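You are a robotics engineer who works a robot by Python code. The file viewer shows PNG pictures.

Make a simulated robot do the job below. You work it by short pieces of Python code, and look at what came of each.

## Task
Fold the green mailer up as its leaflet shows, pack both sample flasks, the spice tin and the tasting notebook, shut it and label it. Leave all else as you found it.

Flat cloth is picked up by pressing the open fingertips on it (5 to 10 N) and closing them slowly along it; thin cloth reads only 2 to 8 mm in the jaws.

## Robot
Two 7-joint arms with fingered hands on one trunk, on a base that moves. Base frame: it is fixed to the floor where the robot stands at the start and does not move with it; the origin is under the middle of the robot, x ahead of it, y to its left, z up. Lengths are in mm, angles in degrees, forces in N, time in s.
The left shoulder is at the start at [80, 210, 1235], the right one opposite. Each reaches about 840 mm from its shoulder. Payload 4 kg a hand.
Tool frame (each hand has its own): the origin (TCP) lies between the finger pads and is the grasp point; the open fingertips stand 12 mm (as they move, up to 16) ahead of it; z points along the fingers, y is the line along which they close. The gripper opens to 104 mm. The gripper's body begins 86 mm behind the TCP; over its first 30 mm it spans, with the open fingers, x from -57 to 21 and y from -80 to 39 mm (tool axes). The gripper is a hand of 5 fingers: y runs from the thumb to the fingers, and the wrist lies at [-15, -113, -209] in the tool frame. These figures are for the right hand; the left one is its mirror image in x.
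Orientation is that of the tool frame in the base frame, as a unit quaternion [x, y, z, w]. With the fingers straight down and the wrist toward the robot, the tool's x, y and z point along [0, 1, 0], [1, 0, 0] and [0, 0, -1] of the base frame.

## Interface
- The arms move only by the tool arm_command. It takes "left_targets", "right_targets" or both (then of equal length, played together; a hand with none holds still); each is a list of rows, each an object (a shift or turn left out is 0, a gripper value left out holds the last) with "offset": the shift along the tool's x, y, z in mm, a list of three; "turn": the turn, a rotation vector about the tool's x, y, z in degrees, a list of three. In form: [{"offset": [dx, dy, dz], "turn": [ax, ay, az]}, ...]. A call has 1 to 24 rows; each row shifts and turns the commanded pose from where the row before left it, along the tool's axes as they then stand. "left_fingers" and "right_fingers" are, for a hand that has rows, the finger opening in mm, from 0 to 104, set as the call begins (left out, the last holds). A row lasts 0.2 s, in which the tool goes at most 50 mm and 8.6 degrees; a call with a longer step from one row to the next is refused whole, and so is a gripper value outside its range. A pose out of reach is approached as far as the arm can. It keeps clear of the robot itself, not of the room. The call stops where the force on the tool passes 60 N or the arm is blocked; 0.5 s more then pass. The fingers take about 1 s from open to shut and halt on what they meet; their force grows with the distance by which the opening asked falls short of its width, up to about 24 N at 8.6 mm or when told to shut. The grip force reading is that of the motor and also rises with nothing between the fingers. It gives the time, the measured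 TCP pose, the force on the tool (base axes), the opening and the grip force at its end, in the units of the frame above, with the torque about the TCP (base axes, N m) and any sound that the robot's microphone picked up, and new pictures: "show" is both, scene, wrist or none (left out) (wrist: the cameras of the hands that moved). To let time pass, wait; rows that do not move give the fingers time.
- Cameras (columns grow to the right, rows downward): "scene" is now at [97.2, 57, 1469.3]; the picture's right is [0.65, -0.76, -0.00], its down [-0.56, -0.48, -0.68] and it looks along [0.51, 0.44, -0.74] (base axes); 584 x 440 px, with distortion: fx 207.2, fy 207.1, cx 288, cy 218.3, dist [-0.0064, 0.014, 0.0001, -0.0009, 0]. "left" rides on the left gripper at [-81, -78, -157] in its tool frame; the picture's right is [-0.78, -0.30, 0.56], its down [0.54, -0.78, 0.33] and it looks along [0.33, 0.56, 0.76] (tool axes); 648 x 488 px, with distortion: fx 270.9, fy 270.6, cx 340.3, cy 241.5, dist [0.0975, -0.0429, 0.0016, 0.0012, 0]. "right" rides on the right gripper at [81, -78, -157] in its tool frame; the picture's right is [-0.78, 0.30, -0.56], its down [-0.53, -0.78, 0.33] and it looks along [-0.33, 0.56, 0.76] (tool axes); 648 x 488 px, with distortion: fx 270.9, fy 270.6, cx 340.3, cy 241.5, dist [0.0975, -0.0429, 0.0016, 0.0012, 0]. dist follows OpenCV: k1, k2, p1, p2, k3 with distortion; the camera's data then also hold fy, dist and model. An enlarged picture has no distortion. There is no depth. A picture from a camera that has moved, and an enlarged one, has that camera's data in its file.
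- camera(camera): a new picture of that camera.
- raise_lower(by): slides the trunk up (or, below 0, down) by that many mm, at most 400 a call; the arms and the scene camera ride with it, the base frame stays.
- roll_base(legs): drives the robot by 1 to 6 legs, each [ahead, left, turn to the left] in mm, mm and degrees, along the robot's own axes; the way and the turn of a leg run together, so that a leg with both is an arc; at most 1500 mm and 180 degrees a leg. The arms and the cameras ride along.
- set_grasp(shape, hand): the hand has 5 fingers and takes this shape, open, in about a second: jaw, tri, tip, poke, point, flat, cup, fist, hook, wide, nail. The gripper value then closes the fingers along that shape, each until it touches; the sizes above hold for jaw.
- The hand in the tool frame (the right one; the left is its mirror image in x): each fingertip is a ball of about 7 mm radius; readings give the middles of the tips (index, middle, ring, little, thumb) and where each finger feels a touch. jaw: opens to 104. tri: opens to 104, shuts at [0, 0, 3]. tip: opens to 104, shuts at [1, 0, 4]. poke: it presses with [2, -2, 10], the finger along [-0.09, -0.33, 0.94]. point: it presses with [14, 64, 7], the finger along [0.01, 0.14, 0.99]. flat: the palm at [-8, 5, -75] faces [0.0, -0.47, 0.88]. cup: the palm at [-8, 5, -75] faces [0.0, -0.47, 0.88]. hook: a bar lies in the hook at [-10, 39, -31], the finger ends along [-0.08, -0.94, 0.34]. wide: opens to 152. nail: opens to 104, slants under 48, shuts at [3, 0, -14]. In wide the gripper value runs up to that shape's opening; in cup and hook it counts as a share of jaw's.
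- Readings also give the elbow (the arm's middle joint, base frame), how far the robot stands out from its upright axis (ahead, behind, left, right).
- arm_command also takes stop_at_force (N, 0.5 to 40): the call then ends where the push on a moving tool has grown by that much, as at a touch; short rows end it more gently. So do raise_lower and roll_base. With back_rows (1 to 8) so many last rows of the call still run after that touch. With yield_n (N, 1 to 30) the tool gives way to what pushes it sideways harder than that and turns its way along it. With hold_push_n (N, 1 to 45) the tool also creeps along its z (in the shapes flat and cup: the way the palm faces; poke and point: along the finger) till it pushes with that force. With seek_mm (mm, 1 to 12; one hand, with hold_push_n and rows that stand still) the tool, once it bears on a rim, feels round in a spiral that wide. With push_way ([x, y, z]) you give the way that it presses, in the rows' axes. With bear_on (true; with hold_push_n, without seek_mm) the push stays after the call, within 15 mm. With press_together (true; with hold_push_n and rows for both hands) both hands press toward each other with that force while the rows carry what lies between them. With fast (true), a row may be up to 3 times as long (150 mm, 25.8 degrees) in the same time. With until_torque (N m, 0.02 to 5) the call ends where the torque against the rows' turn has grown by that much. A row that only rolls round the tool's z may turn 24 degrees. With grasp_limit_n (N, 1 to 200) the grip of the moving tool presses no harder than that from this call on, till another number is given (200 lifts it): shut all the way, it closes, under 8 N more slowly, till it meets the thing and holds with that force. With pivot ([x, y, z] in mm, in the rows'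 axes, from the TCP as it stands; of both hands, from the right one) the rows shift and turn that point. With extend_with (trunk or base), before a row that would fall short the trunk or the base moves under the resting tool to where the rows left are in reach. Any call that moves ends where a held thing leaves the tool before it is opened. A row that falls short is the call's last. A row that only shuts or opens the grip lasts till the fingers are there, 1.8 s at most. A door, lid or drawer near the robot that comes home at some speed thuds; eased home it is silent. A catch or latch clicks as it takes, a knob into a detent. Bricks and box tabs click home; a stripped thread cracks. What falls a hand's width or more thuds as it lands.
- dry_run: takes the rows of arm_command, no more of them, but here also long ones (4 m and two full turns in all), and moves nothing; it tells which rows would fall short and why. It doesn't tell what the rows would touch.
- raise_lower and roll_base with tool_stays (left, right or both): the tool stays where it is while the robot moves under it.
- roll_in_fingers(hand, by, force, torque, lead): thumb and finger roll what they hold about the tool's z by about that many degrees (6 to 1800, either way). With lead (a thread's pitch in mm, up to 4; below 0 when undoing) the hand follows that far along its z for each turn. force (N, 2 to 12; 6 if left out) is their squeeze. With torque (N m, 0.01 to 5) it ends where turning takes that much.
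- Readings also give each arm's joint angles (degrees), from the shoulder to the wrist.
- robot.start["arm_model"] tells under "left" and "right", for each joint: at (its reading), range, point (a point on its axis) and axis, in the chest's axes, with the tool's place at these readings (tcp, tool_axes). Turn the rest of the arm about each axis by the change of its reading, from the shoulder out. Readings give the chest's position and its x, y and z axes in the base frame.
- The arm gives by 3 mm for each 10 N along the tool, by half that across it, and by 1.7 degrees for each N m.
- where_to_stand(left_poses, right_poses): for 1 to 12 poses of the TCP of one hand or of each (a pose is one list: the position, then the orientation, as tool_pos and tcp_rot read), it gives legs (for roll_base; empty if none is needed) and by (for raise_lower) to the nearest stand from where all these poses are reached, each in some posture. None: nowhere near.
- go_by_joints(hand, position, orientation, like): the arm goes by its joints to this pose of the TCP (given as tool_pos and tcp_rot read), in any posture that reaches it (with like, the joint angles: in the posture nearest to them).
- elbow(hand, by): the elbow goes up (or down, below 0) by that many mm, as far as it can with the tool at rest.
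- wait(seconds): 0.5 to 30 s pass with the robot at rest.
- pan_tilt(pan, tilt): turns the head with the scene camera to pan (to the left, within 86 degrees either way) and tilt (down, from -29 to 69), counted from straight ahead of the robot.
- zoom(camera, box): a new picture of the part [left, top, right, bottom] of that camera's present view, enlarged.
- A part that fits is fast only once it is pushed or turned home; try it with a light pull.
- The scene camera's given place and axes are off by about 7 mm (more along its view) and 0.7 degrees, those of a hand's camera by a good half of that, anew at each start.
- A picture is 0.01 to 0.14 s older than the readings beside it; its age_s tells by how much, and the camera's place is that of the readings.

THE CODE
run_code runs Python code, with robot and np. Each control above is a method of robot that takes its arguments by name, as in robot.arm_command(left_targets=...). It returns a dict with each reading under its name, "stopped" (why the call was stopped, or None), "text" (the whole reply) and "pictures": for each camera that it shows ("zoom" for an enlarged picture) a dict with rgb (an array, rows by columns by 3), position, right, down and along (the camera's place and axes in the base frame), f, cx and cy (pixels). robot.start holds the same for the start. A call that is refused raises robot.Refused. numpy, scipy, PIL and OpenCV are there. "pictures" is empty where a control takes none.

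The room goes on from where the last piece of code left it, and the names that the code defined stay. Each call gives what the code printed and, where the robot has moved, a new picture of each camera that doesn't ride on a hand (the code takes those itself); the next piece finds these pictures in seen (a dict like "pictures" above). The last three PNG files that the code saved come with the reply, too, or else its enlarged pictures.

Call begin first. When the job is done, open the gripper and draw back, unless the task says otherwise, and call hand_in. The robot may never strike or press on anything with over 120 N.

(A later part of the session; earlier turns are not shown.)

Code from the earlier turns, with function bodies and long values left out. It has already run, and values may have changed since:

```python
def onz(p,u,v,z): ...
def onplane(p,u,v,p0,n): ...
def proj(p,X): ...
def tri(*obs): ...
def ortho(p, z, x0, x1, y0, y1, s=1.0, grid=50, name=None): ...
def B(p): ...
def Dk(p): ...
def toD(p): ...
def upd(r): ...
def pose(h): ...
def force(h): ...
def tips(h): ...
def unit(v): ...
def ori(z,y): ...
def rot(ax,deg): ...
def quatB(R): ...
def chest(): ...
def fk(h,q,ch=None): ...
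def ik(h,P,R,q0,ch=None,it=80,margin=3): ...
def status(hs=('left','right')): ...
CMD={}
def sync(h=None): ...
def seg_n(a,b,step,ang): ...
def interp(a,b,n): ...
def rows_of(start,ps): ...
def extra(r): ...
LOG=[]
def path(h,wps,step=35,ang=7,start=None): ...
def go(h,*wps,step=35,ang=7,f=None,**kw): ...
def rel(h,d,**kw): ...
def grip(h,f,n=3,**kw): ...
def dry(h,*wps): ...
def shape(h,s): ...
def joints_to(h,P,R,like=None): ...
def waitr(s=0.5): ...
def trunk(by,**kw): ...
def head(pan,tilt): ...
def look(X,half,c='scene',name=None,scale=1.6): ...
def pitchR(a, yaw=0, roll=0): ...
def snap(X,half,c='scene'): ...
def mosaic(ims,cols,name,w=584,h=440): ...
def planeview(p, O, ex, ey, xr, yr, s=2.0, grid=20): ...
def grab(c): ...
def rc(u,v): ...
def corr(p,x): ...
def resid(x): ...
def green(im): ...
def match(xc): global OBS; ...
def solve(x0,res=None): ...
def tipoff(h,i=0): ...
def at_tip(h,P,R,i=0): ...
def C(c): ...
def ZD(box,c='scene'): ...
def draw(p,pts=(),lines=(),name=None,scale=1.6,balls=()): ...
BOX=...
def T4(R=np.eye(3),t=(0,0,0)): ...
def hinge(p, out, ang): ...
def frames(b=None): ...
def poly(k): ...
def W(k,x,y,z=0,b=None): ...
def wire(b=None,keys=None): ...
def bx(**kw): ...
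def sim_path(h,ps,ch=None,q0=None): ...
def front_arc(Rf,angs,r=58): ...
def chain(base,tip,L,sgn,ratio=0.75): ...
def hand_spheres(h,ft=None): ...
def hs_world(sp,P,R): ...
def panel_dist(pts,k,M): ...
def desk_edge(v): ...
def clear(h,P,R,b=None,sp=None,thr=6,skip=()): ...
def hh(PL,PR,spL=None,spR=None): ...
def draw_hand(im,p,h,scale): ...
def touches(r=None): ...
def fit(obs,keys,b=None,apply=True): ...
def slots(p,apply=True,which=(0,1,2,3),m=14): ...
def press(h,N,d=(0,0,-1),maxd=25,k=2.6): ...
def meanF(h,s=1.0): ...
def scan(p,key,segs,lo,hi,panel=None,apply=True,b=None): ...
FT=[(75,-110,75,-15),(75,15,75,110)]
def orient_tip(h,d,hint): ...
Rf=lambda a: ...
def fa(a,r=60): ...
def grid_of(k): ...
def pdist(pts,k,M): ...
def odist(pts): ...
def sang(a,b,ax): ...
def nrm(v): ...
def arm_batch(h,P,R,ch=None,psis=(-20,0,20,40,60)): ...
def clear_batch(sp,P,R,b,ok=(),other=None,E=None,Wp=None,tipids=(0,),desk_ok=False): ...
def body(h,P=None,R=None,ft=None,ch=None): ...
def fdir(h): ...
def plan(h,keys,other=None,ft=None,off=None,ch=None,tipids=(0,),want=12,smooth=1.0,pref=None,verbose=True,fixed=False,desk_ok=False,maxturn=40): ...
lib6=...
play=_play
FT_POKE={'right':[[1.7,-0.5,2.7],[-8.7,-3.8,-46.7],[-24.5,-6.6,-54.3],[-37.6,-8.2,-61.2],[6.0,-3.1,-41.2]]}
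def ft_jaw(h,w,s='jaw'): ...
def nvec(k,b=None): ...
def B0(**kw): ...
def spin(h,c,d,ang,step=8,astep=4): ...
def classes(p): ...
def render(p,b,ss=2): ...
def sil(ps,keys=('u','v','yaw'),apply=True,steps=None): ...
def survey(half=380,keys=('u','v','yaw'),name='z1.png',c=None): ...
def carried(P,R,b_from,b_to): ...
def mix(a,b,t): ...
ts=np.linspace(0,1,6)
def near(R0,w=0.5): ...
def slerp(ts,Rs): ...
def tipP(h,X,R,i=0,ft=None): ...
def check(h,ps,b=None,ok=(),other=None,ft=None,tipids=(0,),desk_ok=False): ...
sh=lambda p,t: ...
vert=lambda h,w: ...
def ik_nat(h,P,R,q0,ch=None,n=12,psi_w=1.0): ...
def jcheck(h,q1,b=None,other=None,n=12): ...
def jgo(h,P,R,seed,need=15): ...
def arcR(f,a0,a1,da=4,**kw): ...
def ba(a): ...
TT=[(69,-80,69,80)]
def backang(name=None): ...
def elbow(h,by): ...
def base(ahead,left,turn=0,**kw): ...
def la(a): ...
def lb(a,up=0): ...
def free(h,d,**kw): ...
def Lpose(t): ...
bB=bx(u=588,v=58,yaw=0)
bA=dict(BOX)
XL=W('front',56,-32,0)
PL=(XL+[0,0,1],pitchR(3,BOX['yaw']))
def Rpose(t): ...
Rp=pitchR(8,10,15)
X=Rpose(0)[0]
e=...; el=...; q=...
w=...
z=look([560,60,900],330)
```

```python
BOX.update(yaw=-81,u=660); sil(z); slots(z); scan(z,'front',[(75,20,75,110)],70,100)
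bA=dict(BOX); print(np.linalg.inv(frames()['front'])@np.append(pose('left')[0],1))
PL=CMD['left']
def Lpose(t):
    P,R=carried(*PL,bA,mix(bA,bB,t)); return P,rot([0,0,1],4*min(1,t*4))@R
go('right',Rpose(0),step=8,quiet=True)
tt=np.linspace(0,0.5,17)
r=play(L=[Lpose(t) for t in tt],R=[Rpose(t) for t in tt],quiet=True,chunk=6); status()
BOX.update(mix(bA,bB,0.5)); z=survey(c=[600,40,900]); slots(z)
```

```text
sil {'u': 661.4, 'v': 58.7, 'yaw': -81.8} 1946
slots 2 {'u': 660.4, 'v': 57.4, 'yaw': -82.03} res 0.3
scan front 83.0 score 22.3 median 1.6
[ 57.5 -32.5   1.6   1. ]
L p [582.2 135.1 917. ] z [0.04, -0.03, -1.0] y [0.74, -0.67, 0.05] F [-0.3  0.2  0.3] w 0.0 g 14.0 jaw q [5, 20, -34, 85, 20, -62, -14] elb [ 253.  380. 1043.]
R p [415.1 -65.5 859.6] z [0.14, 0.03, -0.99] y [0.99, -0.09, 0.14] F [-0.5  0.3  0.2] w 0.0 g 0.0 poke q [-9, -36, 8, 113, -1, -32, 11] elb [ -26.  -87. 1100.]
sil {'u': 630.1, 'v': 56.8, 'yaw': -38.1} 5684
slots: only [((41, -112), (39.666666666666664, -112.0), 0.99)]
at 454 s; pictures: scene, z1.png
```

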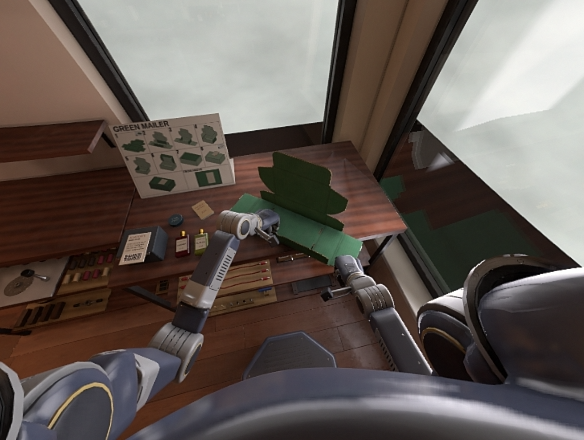

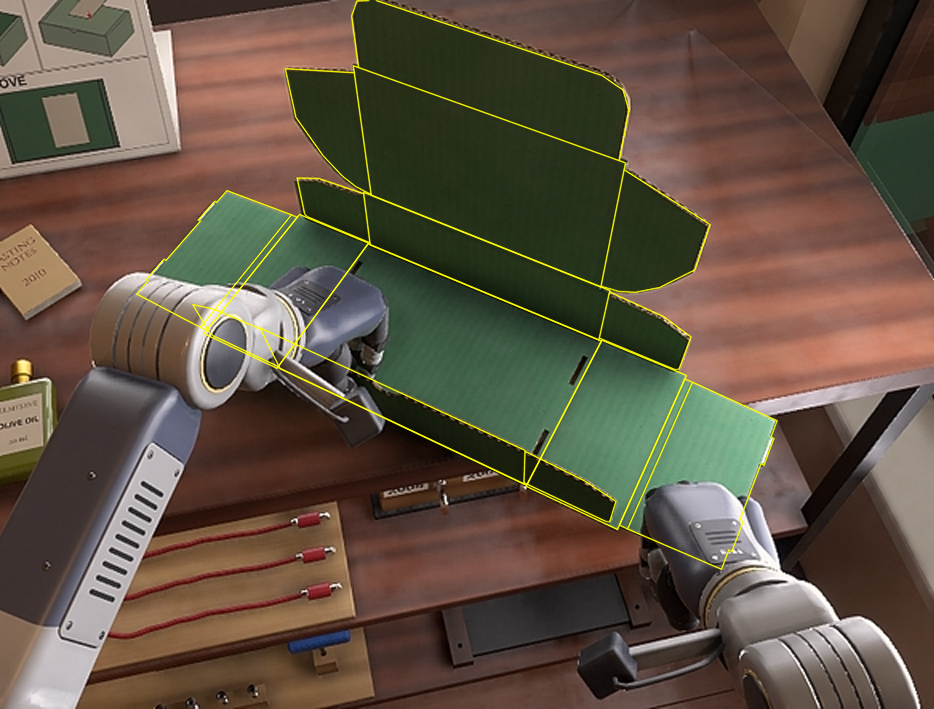

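```python
tt=np.linspace(0.5,0.97,16)[1:]
sh=lambda p,t:(p[0]+np.array([-12,0,0])*(t-0.5)/0.47,p[1])
r=play(L=[sh(Lpose(t),t) for t in tt],R=[sh(Rpose(t),t) for t in tt],quiet=True,chunk=5); status()
free('right',[-20,0,0]); rel('right',[0,-20,120],quiet=True)
grip('left',40,n=4,quiet=True); free('left',[0,0,60]); go('left',([520,230,1030],pitchR(10,-25)),quiet=True)
BOX.update(bB); z=survey(c=[600,55,930]); slots(z); scan(z,'front',FT,70,100); scan(z,'back',TT,80,100,panel='tuck'); status()
```

```text
L p [498.1  92.5 916.7] z [0.05, -0.0, -1.0] y [1.0, -0.07, 0.05] F [0.1 0.1 2.2] w 0.0 g 13.8 jaw q [-16, 12, -40, 94, -24, -78, 52] elb [ 215.  361. 1038.]
R p [ 492.1 -170.2  860.8] z [0.14, 0.03, -0.99] y [0.99, -0.09, 0.14] F [ 0.7 -0.5  0.9] w 0.0 g 0.0 poke q [-34, -22, 48, 100, 28, -41, -13] elb [  53. -117. 1056.]
sil {'u': 583.6, 'v': 59.6, 'yaw': 0.1} 6711
slots 2 {'u': 581.9, 'v': 59.9, 'yaw': 0.44} res 0.2
scan front 81.0 score 26.4 median 4.3
scan back 90.5 score 14.9 median 1.7
L p [ 520.6  231.2 1029.6] z [0.16, -0.07, -0.98] y [0.89, -0.41, 0.17] F [ 0.2 -0.2  0. ] w 39.5 g 0.0 jaw q [9, 3, -23, 122, 9, -78, -8] elb [ 164.  368. 1027.]
R p [ 470.2 -188.9  978.7] z [0.14, 0.03, -0.99] y [0.99, -0.09, 0.14] F [ 0.6 -0.  -0.8] w 0.0 g 0.0 poke q [-38, -22, 65, 120, 33, -66, -13] elb [  59. -119. 1054.]
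at 467 s; pictures: scene, z1.png
```

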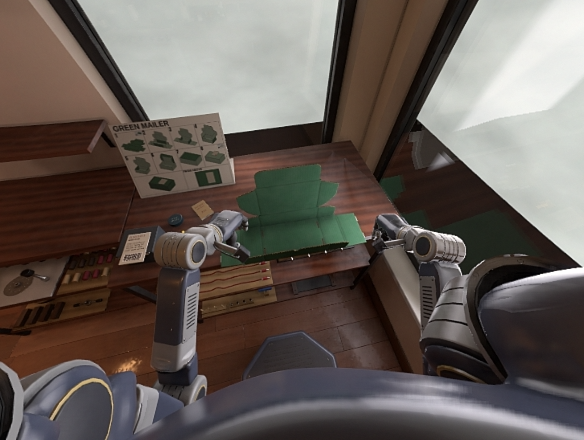

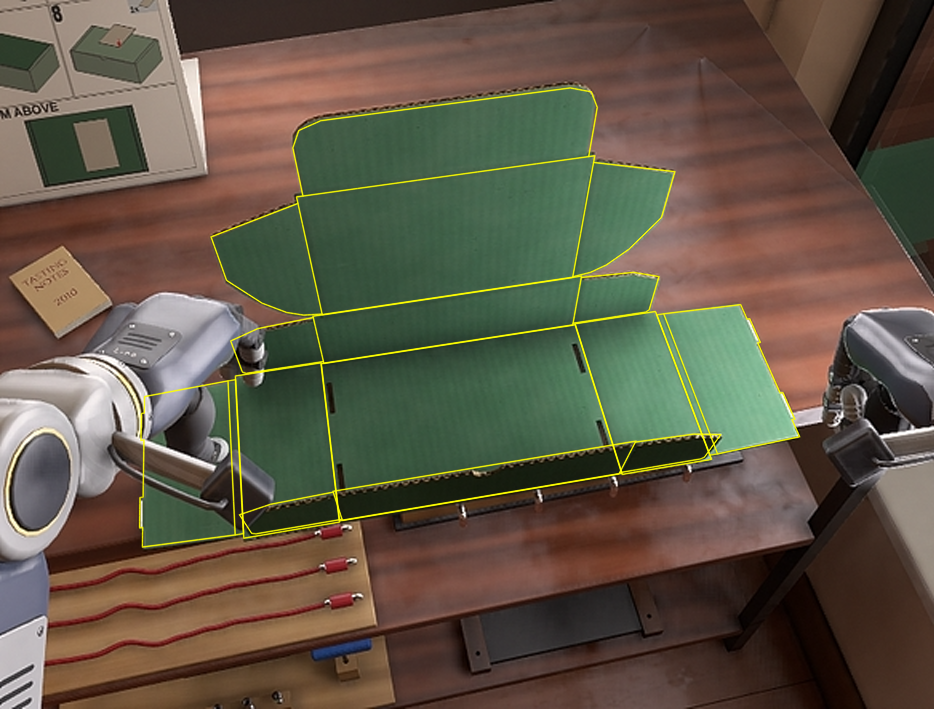

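```python
lib9=r'''
OTHER={'left':'right','right':'left'}
RNG=np.random.default_rng(1)
def path_clear(h,ps,b,sp,oth,ok=(),tipids=(0,),desk_ok=False):
    P=np.array([p[0] for p in ps]); R=np.array([p[1] for p in ps]); ac,E,Wp,Q=arm_batch(h,P,R)
    E=np.where(np.isfinite(ac)[:,None],E,Wp); return clear_batch(sp,P,R,b,ok,oth,E,Wp,tipids,desk_ok),ac
def route(h,goal,b=None,need=10,ok=(),tipids=(0,),desk_ok=False,tries=250,oth='live'):
    """via points from the commanded pose to goal, clear of the panels and the other arm"""
    b=b or BOX; sp=hand_spheres(h); oth=body(OTHER[h]) if isinstance(oth,str) else oth; s=CMD[h]; best=None; cands=[]
    c0=path_clear(h,[s,goal],b,sp,oth,ok,tipids,desk_ok)[0]
    for k in range(tries):
        def outv(p):
            base_=[-(p[1]@fdir(h)),np.array([0,0,1.]),-(p[1]@[0,0.6,0.8])][RNG.integers(3)]
            return unit(base_+RNG.normal(size=3)*RNG.choice([0.15,0.6]))*RNG.uniform(25,130)
        if k==0: w=[goal]
        else:
            w=[]
            if RNG.random()<0.7: w.append((s[0]+outv(s),s[1]))
            if RNG.random()<0.45:
                m=interp(s,goal,2)[0]; w.append((m[0]+RNG.normal(size=3)*45+[-30,0,70],m[1]))
            if RNG.random()<0.85: w.append((goal[0]+outv(goal),goal[1]))
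            w.append(goal)
        L=sum(np.linalg.norm(a[0]-c[0]) for a,c in zip([s]+w,w))+15*len(w)
        if best is not None and L>best[0]: continue
        ps=path(h,w,step=9,ang=5); c,ac=path_clear(h,ps,b,sp,oth,ok,tipids,desk_ok)
        P=np.array([p[0] for p in ps]); req=np.minimum(need,np.minimum(c0[0]-1+0.3*np.linalg.norm(P-s[0],axis=1),c0[1]-1+0.3*np.linalg.norm(P-goal[0],axis=1)))
        short=(req-c).clip(0).max(); cost=L+short*150+200*(~np.isfinite(ac)).mean()*5
        cands.append((cost,w,short))
        if best is None or cost<best[0]: best=(cost,w,short)
    for cost,w,short in sorted(cands,key=lambda c:c[0])[:6]:
        if short>2: break
        t=dry(h,*w)
        if t.startswith('every row'): return w
        print('   route:',t[:150])
    print('NO ROUTE; least shortfall',round(best[2],1)); return None
def moveto(h,goal,f=None,**kw):
    w=route(h,goal,**kw)
    if w is None: raise RuntimeError('no route')
    r=go(h,*w,quiet=True,step=30,f=f)
    if r['stopped']: raise RuntimeError('stopped on the route: %s'%r['stopped'])
    return r
NAT={'left':pitchR(20,-45,-15),'right':pitchR(20,45,15)}
Q5={'left':(-110,120),'right':(-110,120)}
def plan_pin(h,x,y,states,panel='base',other=None,want=15,verbose=True):
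    X=W(panel,x,y,9); Rs=plan(h,[(X,states,('base',panel),(0,0,-1))],other=other,ft=FT_POKE[h],desk_ok=True,fixed=True,want=want,pref=lambda G:vert(h,8)(G)+near(NAT[h],0.25)(G),q5=Q5[h],verbose=verbose)
    return X,Rs[0]
def do_pin(h,X,R,N=9):
    moveto(h,tipP(h,X+[0,0,10],R)); press(h,N)
def arc(h,f,a0,a1,da=4,**kw):
    n=max(2,int(abs(a1-a0)/da)+1); ps=path(h,[f(a) for a in np.linspace(a0,a1,n)[1:]],step=12,ang=5)
    return play(L=ps,quiet=True,**kw) if h=='left' else play(R=ps,quiet=True,**kw)
'''
open('lib9.py','w').write(lib9); exec(lib9)
shape('left','poke'); base(0,-45); head(0,55)
z=survey(c=[600,55,930],keys=None); slots(z); b0=dict(BOX)
Xp,Rl=plan_pin('left',5,25,[B0(front=a) for a in (81,100,120)])
oth=body('left',*tipP('left',Xp,Rl),FT_POKE['left'])
keys=[(W('front',60,-5,-8,B0(front=a)),B0(front=max(a,81)),('front',),nvec('front',B0(front=a))) for a in (72,95,118)]
Rs=plan('right',keys,other=oth,ft=FT_POKE['right'],q5=Q5['right'],pref=near(NAT['right'],0.3),fixed=True)
```

```text
base None [  87.5  100.5 1327.9] [46.1, 127.8, 20.6]
slots 2 {'u': 581.9, 'v': 60.1, 'yaw': 0.44} res 0.2
cost 0.8
   [587.  85. 869.] (10, -60, 15) clr 11.1 arm 0.1 q [ 40. -72. -72.] E [ 260.  283. 1045.]
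cost 2.2
   [479.  64. 915.] (40, 0, -75) clr 17.9 arm 0.1 q [ 26. -34. -67.] E [  75. -203. 1059.]
   [502.  64. 920.] (40, 0, -75) clr 13.7 arm 0.1 q [ 28. -37. -68.] E [  95. -196. 1051.]
   [526.  65. 917.] (40, 0, -75) clr 12.2 arm 0.1 q [ 31. -38. -70.] E [ 115. -189. 1044.]
at 471 s; pictures: scene, z1.png
```

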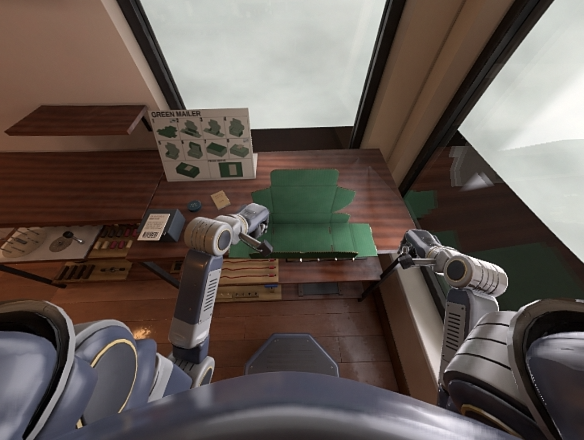

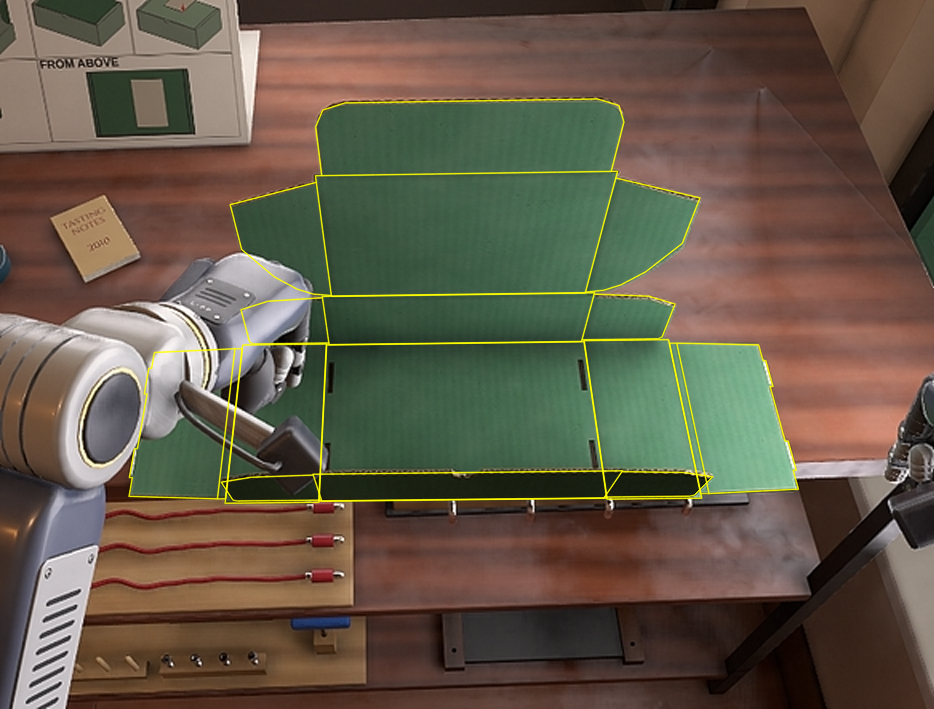

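```python
do_pin('left',Xp,Rl,11)
Rf_=Rs[0]
def fa(a): return tipP('right',W('front',57,12,-7.5,B0(front=a)),Rf_)
moveto('right',fa(70)); status()
r=arc('right',fa,70,117,stop_at_force=12); z=look([560,60,890],200); scan(z,'front',[(75,-110,75,-40)],100,130); print(meanF('right',3.5))
arc('right',fa,117,75,da=2.5); z=look([560,60,890],200); slots(z); scan(z,'front',[(75,-110,75,-30)],75,110); draw(z,lines=wire(),name='z1.png');
```

```text
STOPPED: stopped in row 7 (left hand): the force on the tool changed by as much as was asked; the commanded pose now lies on the row's line, as far along as the tool got
press left 10.5 [589.1  88.1 872.9] [587.8  88.2 868.3]
L p [589.7  86.1 872.2] z [0.09, -0.16, -0.98] y [0.25, -0.95, 0.18] F [-1.7  0.1 12. ] w 0.0 g 0.0 poke q [5, 24, -26, 66, 52, -63, -68] elb [ 273.  333. 1047.]
R p [479.4  51.8 913.5] z [0.64, -0.01, -0.77] y [0.2, 0.97, 0.16] F [0.8 0.4 0.3] w 0.0 g 0.1 poke q [-69, -29, 33, 110, 24, -26, -56] elb [  99. -255. 1074.]
scan front 119.5 score 16.2 median 2.3
[-2.2  0.3  1. ]
slots: only [((41, -112), (40.666666666666664, -112.0), 0.98)]
scan front 92.5 score 26.2 median 2.1
at 495 s; pictures: scene, z1.png
```

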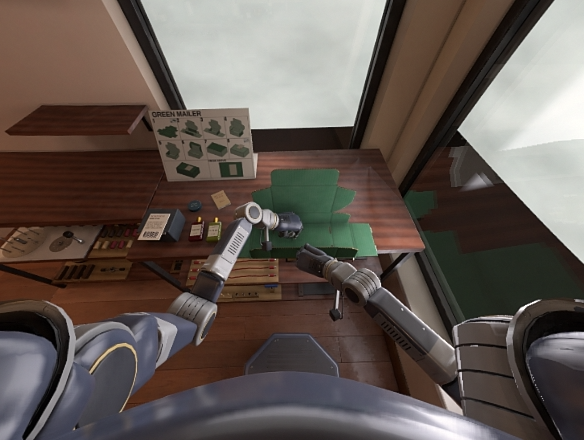

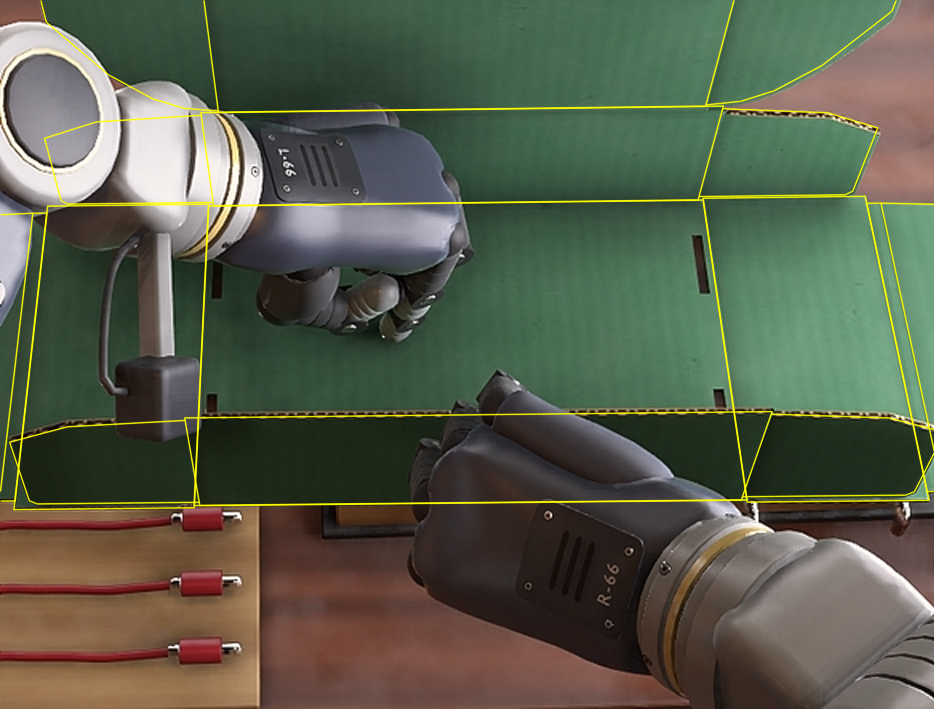

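```python
b0=dict(BOX); oth=body('left')
keys=[(W('front',60,85,8,B0(front=a)),B0(front=min(a,92.5)),('front',),None) for a in (102,85)]
Rn=plan('right',keys,other=oth,ft=FT_POKE['right'],q5=Q5['right'],pref=near(NAT['right'],0.8),fixed=True)[0]
def fi(a): return tipP('right',W('front',60,85,8.5,B0(front=a)),Rn)
moveto('right',fi(104)); arc('right',fi,104,86,da=2); arc('right',fi,86,100)
z=look([560,60,890],200); scan(z,'front',[(75,-110,75,0)],75,110)
b0=dict(BOX)
ESG={'eFL':1,'eBR':1,'eFR':-1,'eBL':-1}
def ear_pt(k,a,x=57,hh_=27,off=-8): return W(k,x,ESG[k]*hh_,off,B0(**{k:a}))
def ear_keys(k,angs=(-10,0,30,60,90,120),**kw):
    return [(ear_pt(k,a,**kw),B0(**{k:max(a,0)}),(k,),nvec(k,B0(**{k:a}))) for a in angs]
for k in ('eFR','eBR'):
    print(k); Rs=plan('right',ear_keys(k),other=oth,ft=FT_POKE['right'],q5=Q5['right'],pref=near(NAT['right'],0.15),want=10)
```

```text
cost 2.0
   [526. -25. 917.] (40, -180, 150) clr 12.9 arm 0.5 q [ 55. -95.   3.] E [ 322. -221. 1101.]
   [508. -25. 920.] (40, -180, 150) clr 10.2 arm 0.5 q [ 55. -96.   5.] E [ 309. -228. 1096.]
scan front 87.0 score 24.6 median 3.3
eFR
cost 7.0
   [ 487. -111.  886.] (50, 30, 105) clr 18.4 arm 0.4 q [-31. -37. 113.] E [   0. -111. 1077.]
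   [ 497. -113.  887.] (50, 30, 105) clr 9.0 arm 0.4 q [-30. -38. 111.] E [   9. -109. 1071.]
   [ 526. -109.  888.] (50, 45, 105) clr 13.2 arm 0.1 q [  7. -35.  66.] E [  40.  -96. 1055.]
   [550. -91. 889.] (50, 60, 105) clr 10.6 arm 0.0 q [ 30. -44.  37.] E [  82. -102. 1040.]
   [561. -63. 890.] (50, 90, 105) clr 11.2 arm 0.0 q [ 50. -67.   5.] E [ 161. -127. 1029.]
   [557. -34. 890.] (50, 120, 120) clr 9.3 arm 0.1 q [ 45. -87.   2.] E [ 240. -138. 1039.]
eBR
cost 9.4
   [ 678. -109.  887.] (40, 135, -180) clr 12.1 arm 0.8 q [  3. -88.  40.] E [ 402. -129. 1145.]
   [ 668. -112.  887.] (40, 135, -165) clr 6.6 arm 1.1 q [ -3. -92.  54.] E [ 414. -120. 1160.]
   [ 638. -108.  887.] (50, 135, -165) clr 8.5 arm 1.3 q [  3. -96.  50.] E [ 417. -132. 1166.]
   [614. -90. 887.] (50, 120, 165) clr 4.9 arm 0.3 q [ 37. -92.  50.] E [ 322. -196. 1089.]
   [603. -63. 887.] (50, 105, 135) clr 8.9 arm 0.1 q [ 33. -82.  29.] E [ 252. -139. 1043.]
   [606. -33. 887.] (50, 90, 120) clr 11.5 arm 0.0 q [ 35. -67.  30.] E [ 204. -122. 1031.]
at 503 s; pictures: scene, 540_zoom.png
```

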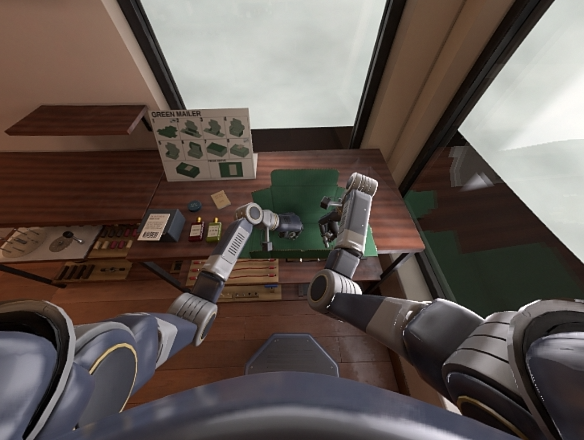

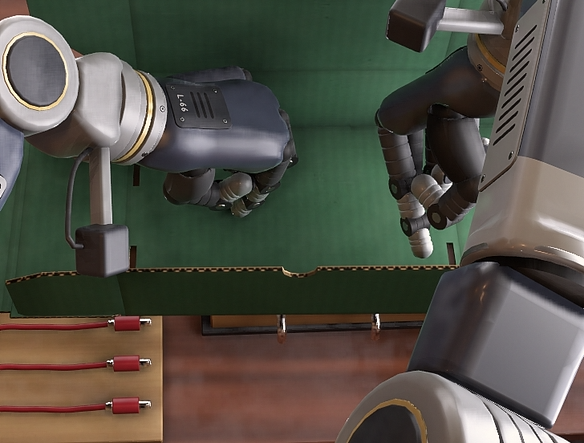

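```python
status()
EA=[-10,0,30,60,90,120]
Rs=[pitchR(*o) for o in [(45,45,105),(45,45,105),(48,50,105),(50,62,105),(50,88,105),(50,115,118)]]
k='eFR'; so=slerp(EA,Rs)
def ea(a): return tipP('right',ear_pt(k,a),so(a))
print([(a,clear('right',*ea(a),b=B0(**{k:max(a,0)}),thr=4)) for a in EA])
moveto('right',ea(-12)); status(['right'])
r=arc('right',ea,-12,45,da=5,stop_at_force=8); print(force('right')); z=look([560,-40,890],150,name='z2.png')
r=arc('right',ea,45,90,da=5,stop_at_force=8); print(force('right')); status(['right'])
BOX[k]=88; z=look([560,-40,890],150); draw(z,lines=wire(),name='z1.png');
```

```text
L p [587.4  88.2 871.7] z [0.08, -0.16, -0.98] y [0.25, -0.95, 0.17] F [-2.   1.5  9.8] w 0.0 g 0.0 poke q [5, 24, -26, 66, 52, -63, -68] elb [ 274.  333. 1046.]
R p [527.5 -23.3 919.6] z [-0.64, -0.0, -0.77] y [0.66, 0.5, -0.56] F [-0.   1.1  0.3] w 0.0 g 0.0 poke q [-33, 40, 55, 71, -17, -107, -39] elb [ 309.    9. 1090.]
[(-10, {}), (0, {('eFR', 10): -2.2, ('eFR', 0): -1.0}), (30, {('eFR', 10): 1.1, ('eFR', 0): -0.9}), (60, {('eFR', 10): 2.9, ('eFR', 0): -0.7}), (90, {('eFR', 10): 3.3, ('eFR', 0): -0.7}), (120, {('eFR', 0): -0.5})]
  off target right [-37.1  30.5  45.7] 14.1
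Traceback (most recent call last):
  File "code80", line 8, in <module>
    moveto('right',ea(-12)); status(['right'])
    ~~~~~~^^^^^^^^^^^^^^^^^
RuntimeError: stopped on the route: off target
at 509 s; pictures: scene
```

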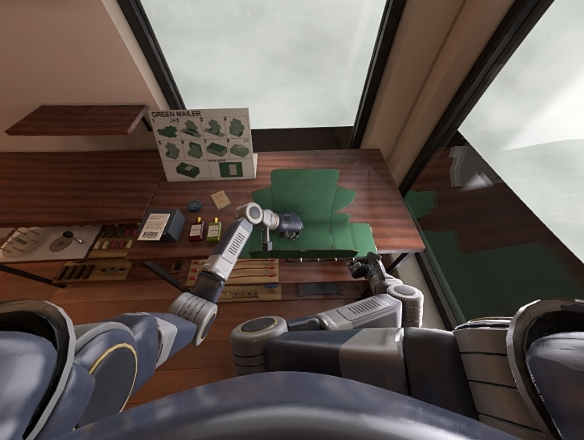

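```python
status(['right']); print(LOG[-1][-700:])
```

```text
R p [445.9 -81.8 932.3] z [0.33, 0.56, -0.76] y [0.71, -0.67, -0.19] F [ 0.  -1.4  0.3] w 0.0 g 0.0 poke q [-80, 55, 147, 122, 18, -68, -27] elb [ 201.  150. 1174.]
[2.3, 0.1, 3.3], [-8.7, -3.8, -46.7], [-25.2, -6.9, -56.1], [-37.6, -8.2, -61.2], [6.5, -4.5, -41.0]]
right_joint angles: [-80.0, 55.4, 146.7, 122.2, 18.0, -67.7, -26.7]
right_elbow: [135.7, 210.7, 1173.9]
right hand out of reach, approached as far as the arm can: row 1 (row 1: joint 3 at its end (1 is at the shoulder); short by 9.0 mm and 7.0 degrees)
right joints allow a turn about the tool's z of: [240.0, 0.0]
trunk travel left (down, up): [-704.0, 136.0]
robot x, y, heading: [46.1, 127.9, 20.6]
stands out: [561.0, 270.0, 290.0, 292.0]
chest position: [44.1, 130.0, 1327.9]
chest axes: [[0.9367, 0.3502, -0.001], [-0.3502, 0.9367, -0.0001], [0.0009, 0.0005, 1.0]]
head pan, tilt: [0.1, 54.9]
at 509 s; pictures: none, as the robot has not moved
```

```python
elbow('right',-120); status(['right'])
go('right',([520,-170,1010],pitchR(25,35,50)),quiet=True,chunk=3); status(['right'])
go('right',([610,-220,1040],pitchR(12,10,10)),quiet=True,chunk=3); elbow('right',-200); status(['right'])
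```

```text
elbow right [ 200.9  149.8 1173.9] [-80.  55. 147. 122.  18. -68. -27.] None
R p [445.8 -81.8 932.3] z [0.33, 0.56, -0.76] y [0.71, -0.67, -0.19] F [-0.5 -0.5  0. ] w 0.0 g 0.0 poke q [-80, 55, 147, 122, 18, -68, -27] elb [ 201.  150. 1174.]
R p [ 519.7 -172.8 1008.9] z [0.34, 0.24, -0.91] y [0.92, -0.3, 0.27] F [-0.5  1.6 -0.3] w 0.0 g 0.1 poke q [-74, 27, 121, 122, 23, -74, -35] elb [ 191.   40. 1069.]
elbow right [ 248.7 -122.8 1041.4] [ 15.  20.  13. 104.  19. -80. -24.] None
R p [ 609.2 -221.9 1039.3] z [0.2, 0.04, -0.98] y [0.98, -0.01, 0.2] F [-0.2  1.2 -0.1] w 0.0 g 0.0 poke q [15, 20, 13, 104, 19, -80, -24] elb [ 249. -123. 1041.]
at 515 s; pictures: scene
```

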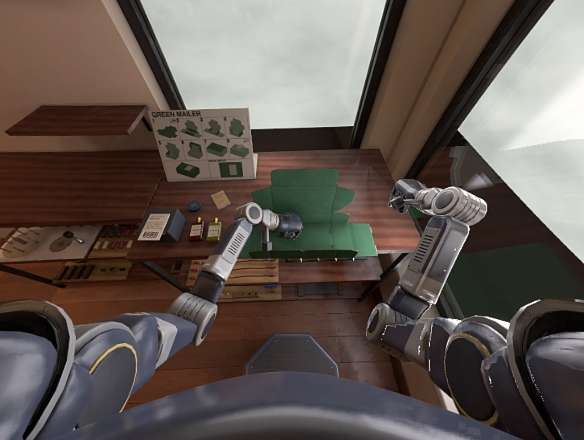

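```python
s=lib6[lib6.index('def arm_batch('):lib6.index('def clear_batch(')].replace("psis=(-20,0,20,40,60)","psis=(0,18)").replace("((q6-55)/52)**4*0.7","((q6-63)/34)**4*0.7").replace("(q6>110)","(q6>106)")
exec(s); open('lib10.py','w').write(s)
oth=body('left')
Rs=plan('right',ear_keys('eFR',hh_=36,x=60),other=oth,ft=FT_POKE['right'],q5=Q5['right'],pref=near(NAT['right'],0.4),want=8)
```

```text
cost 7.5
   [ 486. -114.  895.] (50, 45, 0) clr 13.6 arm 0.7 q [  98.  -82. -107.] E [ 105. -115. 1034.]
   [ 496. -116.  896.] (60, 45, 0) clr 9.4 arm 1.1 q [ 108.  -87. -116.] E [ 125. -128. 1032.]
   [ 527. -112.  897.] (60, 45, 15) clr 9.6 arm 0.9 q [ 113.  -74. -105.] E [ 120. -122. 1032.]
   [552. -92. 898.] (50, 60, 30) clr 7.3 arm 0.4 q [ 95. -70. -81.] E [ 145. -133. 1030.]
   [564. -63. 899.] (50, 75, 45) clr 11.4 arm 0.3 q [ 88. -71. -66.] E [ 173. -140. 1030.]
   [560. -32. 899.] (50, 90, 60) clr 8.6 arm 0.2 q [ 80. -75. -52.] E [ 191. -140. 1031.]
at 515 s; pictures: none, as the robot has not moved
```

```python
k='eFR'; Rs=[pitchR(*o) for o in [(50,45,5),(52,45,5),(55,48,18),(50,60,32),(50,75,45),(50,90,60)]]; so=slerp(EA,Rs)
def ea(a): return tipP('right',ear_pt(k,a,x=59,hh_=36),so(a))
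moveto('right',ea(-12)); status(['right'])
r=arc('right',ea,-12,45,da=5,stop_at_force=8); print(force('right')); z=look([560,-40,890],150,name='z2.png')
r=arc('right',ea,45,90,da=5,stop_at_force=8); print(force('right')); status(['right'])
BOX[k]=88; z=look([560,-40,890],150); draw(z,lines=wire(),name='z1.png');
```

```text
R p [ 486.4 -111.1  895.3] z [0.55, 0.54, -0.64] y [0.51, 0.39, 0.77] F [ 0.6 -0.4 -0.6] w 0.0 g 0.0 poke q [23, -7, 21, 75, 91, -86, -108] elb [ 120.  -77. 1033.]
[-0.5 -0.3  0.1]
[-0.6 -0.1 -0.2]
R p [564.4 -65.2 903.4] z [0.2, 0.74, -0.64] y [0.8, 0.25, 0.55] F [-0.6 -0.1 -0.2] w 0.0 g 0.0 poke q [17, 8, 15, 67, 80, -78, -71] elb [ 188. -105. 1029.]
at 523 s; pictures: scene, z2.png, z1.png
```

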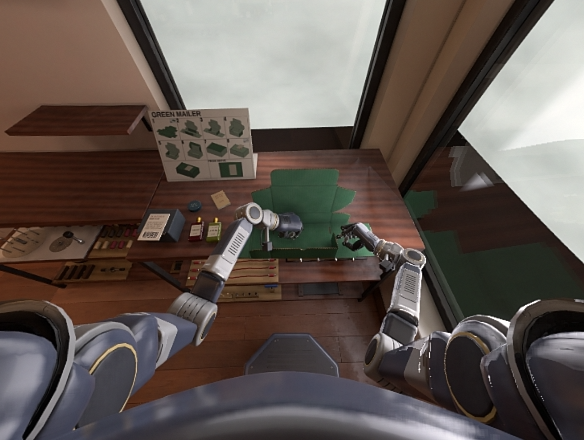

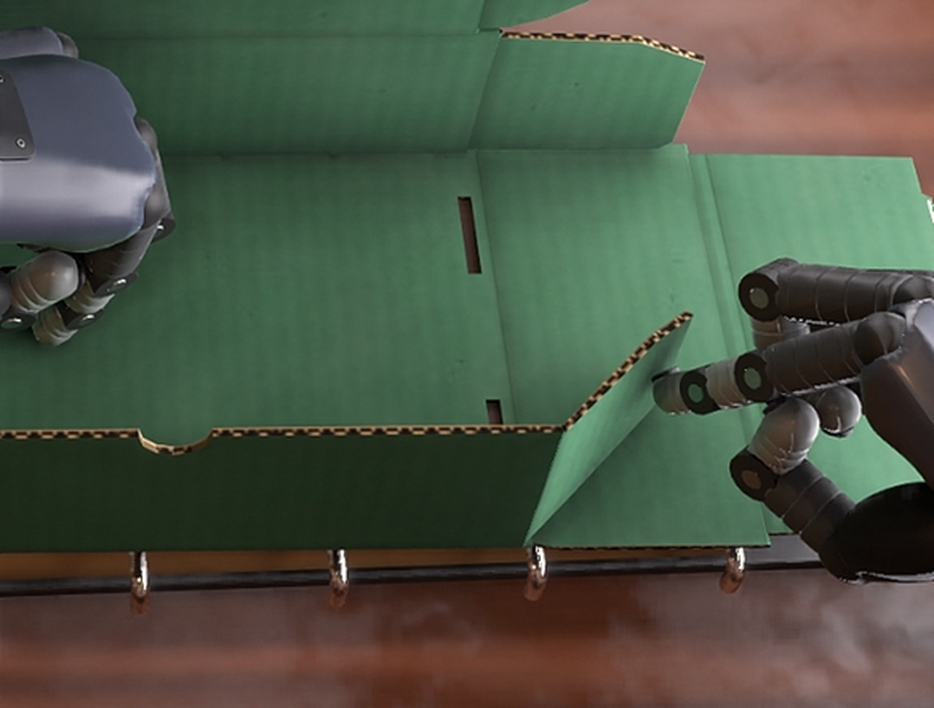

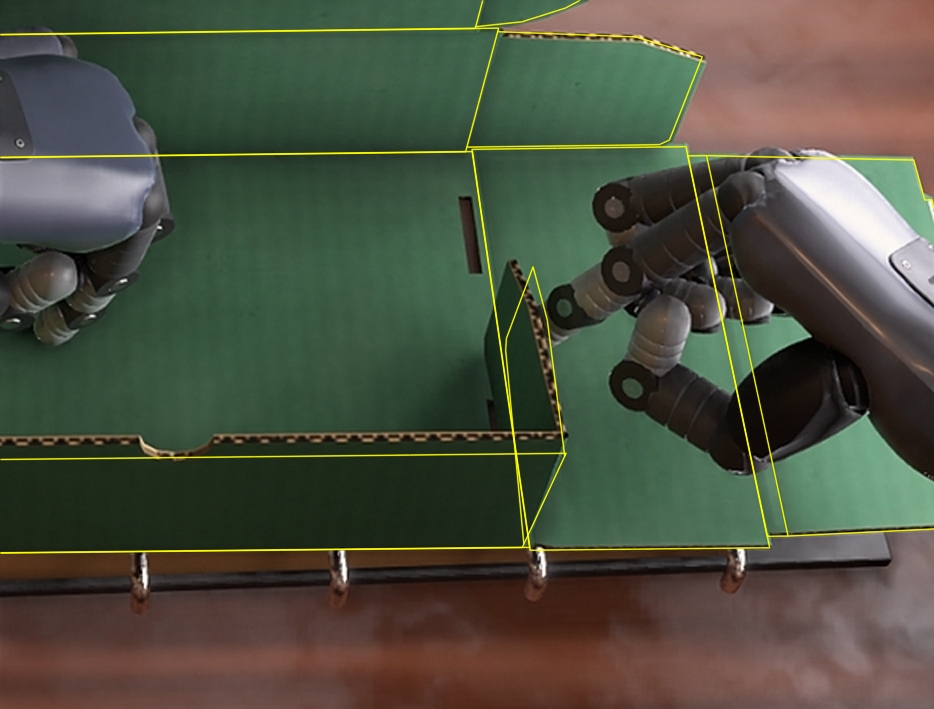

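```python
def earscan(z,k,lo=40,hi=135):
    s=ESG[k]; return scan(z,k,[(6,s*72.4,47,s*69),(47,s*69,70,s*58)],lo,hi)
scan(z,'front',[(75,20,75,110)],80,100); earscan(z,k)
arc('right',ea,90,113,da=4); z=look([560,-40,890],150); scan(z,'front',[(75,20,75,110)],80,100); earscan(z,k,100,135); waitr(2.5)
arc('right',ea,113,60,da=4)
z=look([560,-40,890],150); scan(z,'front',[(75,20,75,110)],80,100); earscan(z,k,70,120); draw(z,lines=wire(),name='z1.png')
b0=dict(BOX)
Rs=plan('right',ear_keys('eBR',hh_=36,x=61),other=oth,ft=FT_POKE['right'],q5=Q5['right'],pref=near(NAT['right'],0.2),want=8)
```

```text
scan front 91.0 score 25.3 median 2.7
scan eFR 91.0 score 28.6 median 6.7
scan front 90.0 score 25.5 median 2.5
scan eFR 113.0 score 26.9 median 5.2
scan front 89.0 score 26.7 median 5.4
scan eFR 81.5 score 29.7 median 4.5
cost 7.2
   [ 678. -113.  896.] (40, 135, 165) clr 9.5 arm 0.6 q [ 28. -84.  31.] E [ 386. -175. 1137.]
   [ 668. -116.  896.] (50, 135, 165) clr 4.1 arm 1.2 q [ 18. -86.  21.] E [ 413. -159. 1168.]
   [ 636. -112.  896.] (60, 120, 150) clr 7.6 arm 0.7 q [ 52. -87.  25.] E [ 352. -210. 1118.]
   [611. -92. 896.] (60, 105, 135) clr 9.5 arm 0.1 q [ 58. -78.  30.] E [ 264. -214. 1067.]
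   [599. -63. 895.] (60, 105, 135) clr 10.8 arm 0.1 q [ 56. -76.  34.] E [ 249. -205. 1058.]
   [602. -31. 896.] (60, 105, 135) clr 8.3 arm 0.1 q [ 54. -74.  38.] E [ 252. -195. 1055.]
at 530 s; pictures: scene, z1.png
```

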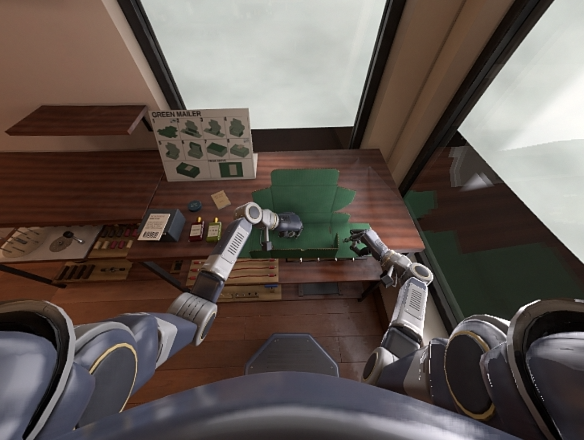

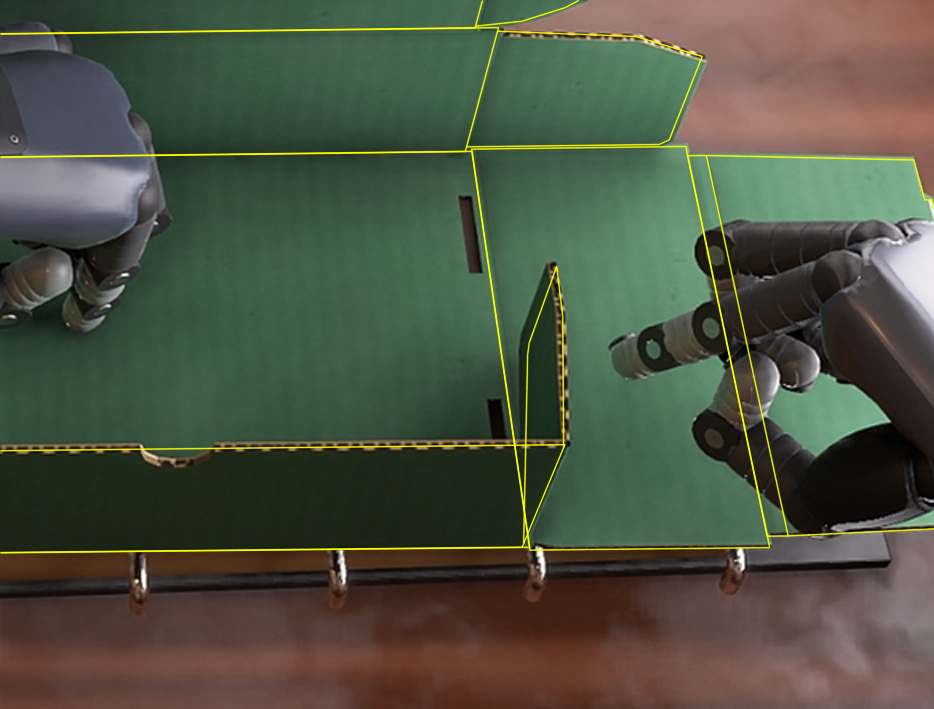

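```python
arc('right',ea,60,122,da=6); waitr(3.5); arc('right',ea,122,65,da=4)
z=look([560,-40,890],150); scan(z,'front',[(75,20,75,110)],80,100); earscan(z,k,70,120); b0=dict(BOX)
k='eBR'; Rs=[pitchR(*o) for o in [(40,135,165),(45,133,163),(57,120,150),(60,107,137),(60,103,133),(60,103,133)]]; so=slerp(EA,Rs)
def ea(a): return tipP('right',ear_pt(k,a,x=61,hh_=36),so(a))
print([(a,clear('right',*ea(a),b=B0(**{k:max(a,0)}),thr=4)) for a in EA])
moveto('right',ea(-12)); status(['right'])
z=look([640,-100,900],170); draw(z,lines=wire(),name='z1.png');
```

```text
scan front 86.5 score 26.8 median 3.0
scan eFR 94.0 score 23.4 median 4.3
[(-10, {}), (0, {('eBR', 0): 1.2, ('eBR', 14): 2.3}), (30, {('eBR', 0): 0.9}), (60, {('eBR', 0): 0.3}), (90, {('eBR', 10): 3.9, ('eBR', 0): -0.3}), (120, {('eBR', 10): 0.4, ('eBR', 0): -0.9})]
R p [ 682.6 -114.   900. ] z [-0.45, 0.46, -0.77] y [0.71, -0.34, -0.62] F [-0.5 -0.6  0.1] w 0.0 g 0.1 poke q [8, 52, 3, 34, 7, -84, 23] elb [ 391. -135. 1131.]
at 545 s; pictures: scene, z1.png
```

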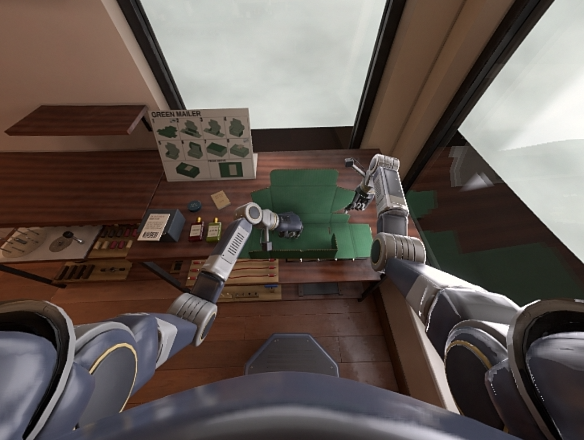

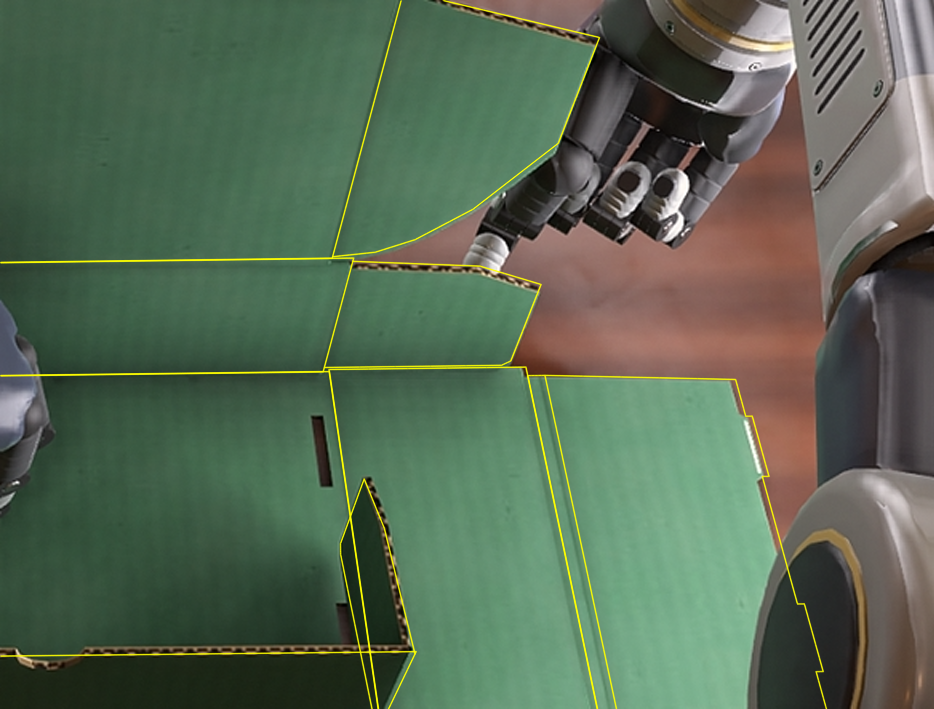

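```python
b0['v']+=1.5
r=arc('right',ea,-12,50,da=4,stop_at_force=8); print(force('right')); z=look([620,-60,900],170,name='z2.png')
r=arc('right',ea,50,120,da=5,stop_at_force=8); print(force('right')); waitr(3); arc('right',ea,120,62,da=4); status()
z=look([620,0,930],260); BOX['eBR']=90; slots(z); scan(z,'back',TT,80,100,panel='tuck'); earscan(z,k,70,120); draw(z,lines=wire(),name='z1.png');
```

```text
[ 2.4 -0.7 -0.2]
[-1.3 -0.6 -0.5]
L p [589.5  87.7 870.8] z [0.08, -0.15, -0.98] y [0.26, -0.95, 0.17] F [-2.   2.4  7.1] w 0.0 g 0.2 poke q [5, 24, -26, 66, 51, -63, -68] elb [ 269.  332. 1048.]
R p [609.  -91.2 897.1] z [-0.25, 0.83, -0.49] y [0.76, -0.15, -0.63] F [-0.2 -0.6 -0.3] w 0.0 g 0.0 poke q [10, 29, 19, 59, 30, -89, 16] elb [ 299. -123. 1058.]
slots: only [((41, -112), (39.333333333333336, -109.0), 0.83)]
scan back 89.5 score 15.3 median 6.0
scan eBR 94.0 score 25.0 median 4.1
at 561 s; pictures: scene, z2.png, z1.png
```

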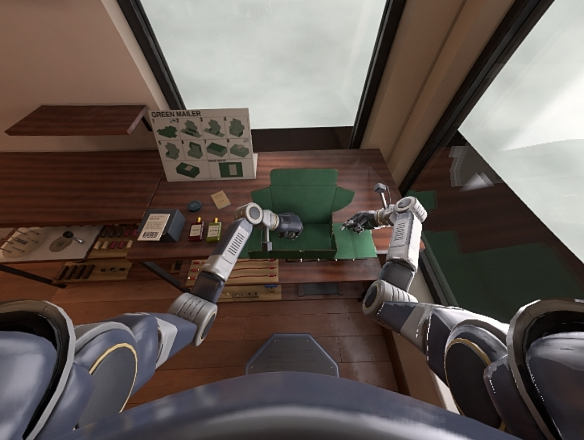

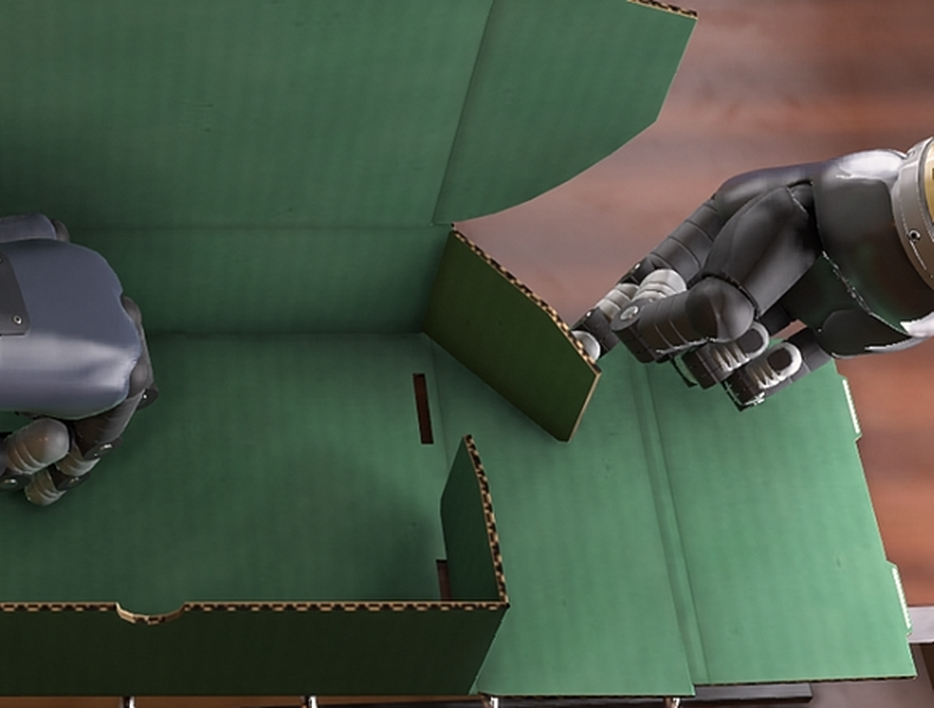

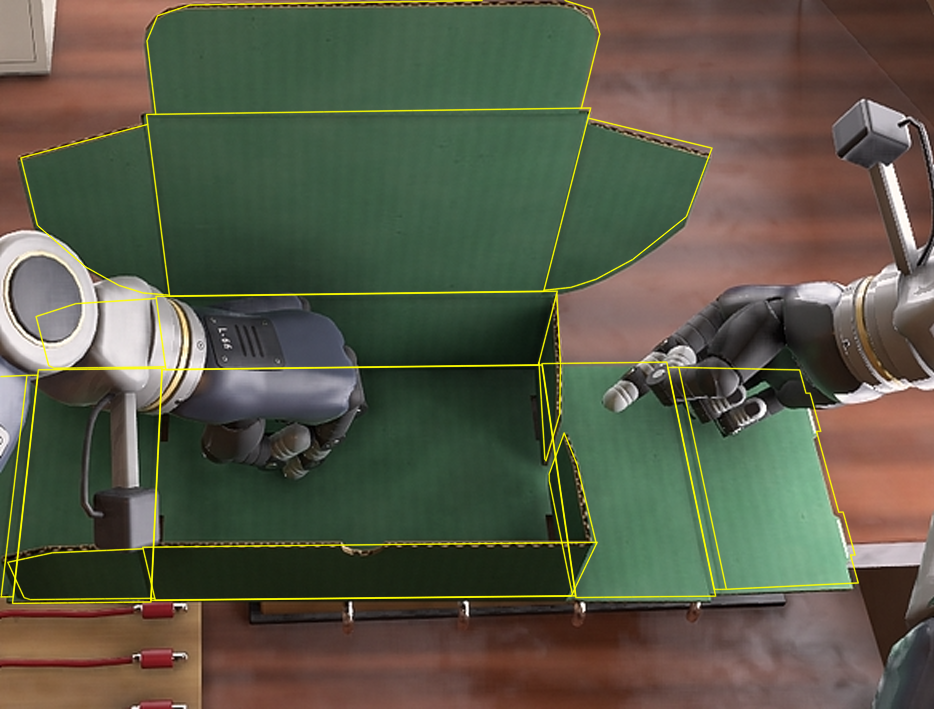

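```python
free('left',[0,0,35]); moveto('left',([500,290,1000],pitchR(40,-45,-5)))
def measure(name='z1.png',ears=('eFR','eBR','eFL','eBL'),half=270):
    z=look([BOX['u']+15,BOX['v'],925],half); sil(z,steps=[2,2,0.7]); s=slots(z)
    scan(z,'front',FT,75,100); scan(z,'back',TT,78,100,panel='tuck')
    for k in ears:
        if BOX[k]>40: earscan(z,k,70,115)
    draw(z,lines=wire(),name=name); return z
z=measure(); b0=dict(BOX)
mir=lambda o:(o[0],-o[1],-o[2])
Xp,Rr=plan_pin('right',8,-20,[B0(eFL=a,eBL=a) for a in (0,90,125)])
```

```text
sil {'u': 580.5, 'v': 62.7, 'yaw': -0.3} 2683
slots 2 {'u': 580.5, 'v': 62.7, 'yaw': 0.21} res 0.3
scan front 87.5 score 26.4 median 3.1
scan back 95.5 score 2.1 median 1.8
scan eFR 90.5 score 30.1 median 6.2
scan eBR 91.5 score 29.3 median 3.7
cost 0.2
   [589.  43. 869.] (10, 30, 15) clr 17.1 arm 0.0 q [  1. -49.  -2.] E [ 162.  -89. 1028.]
at 565 s; pictures: scene, z1.png
```

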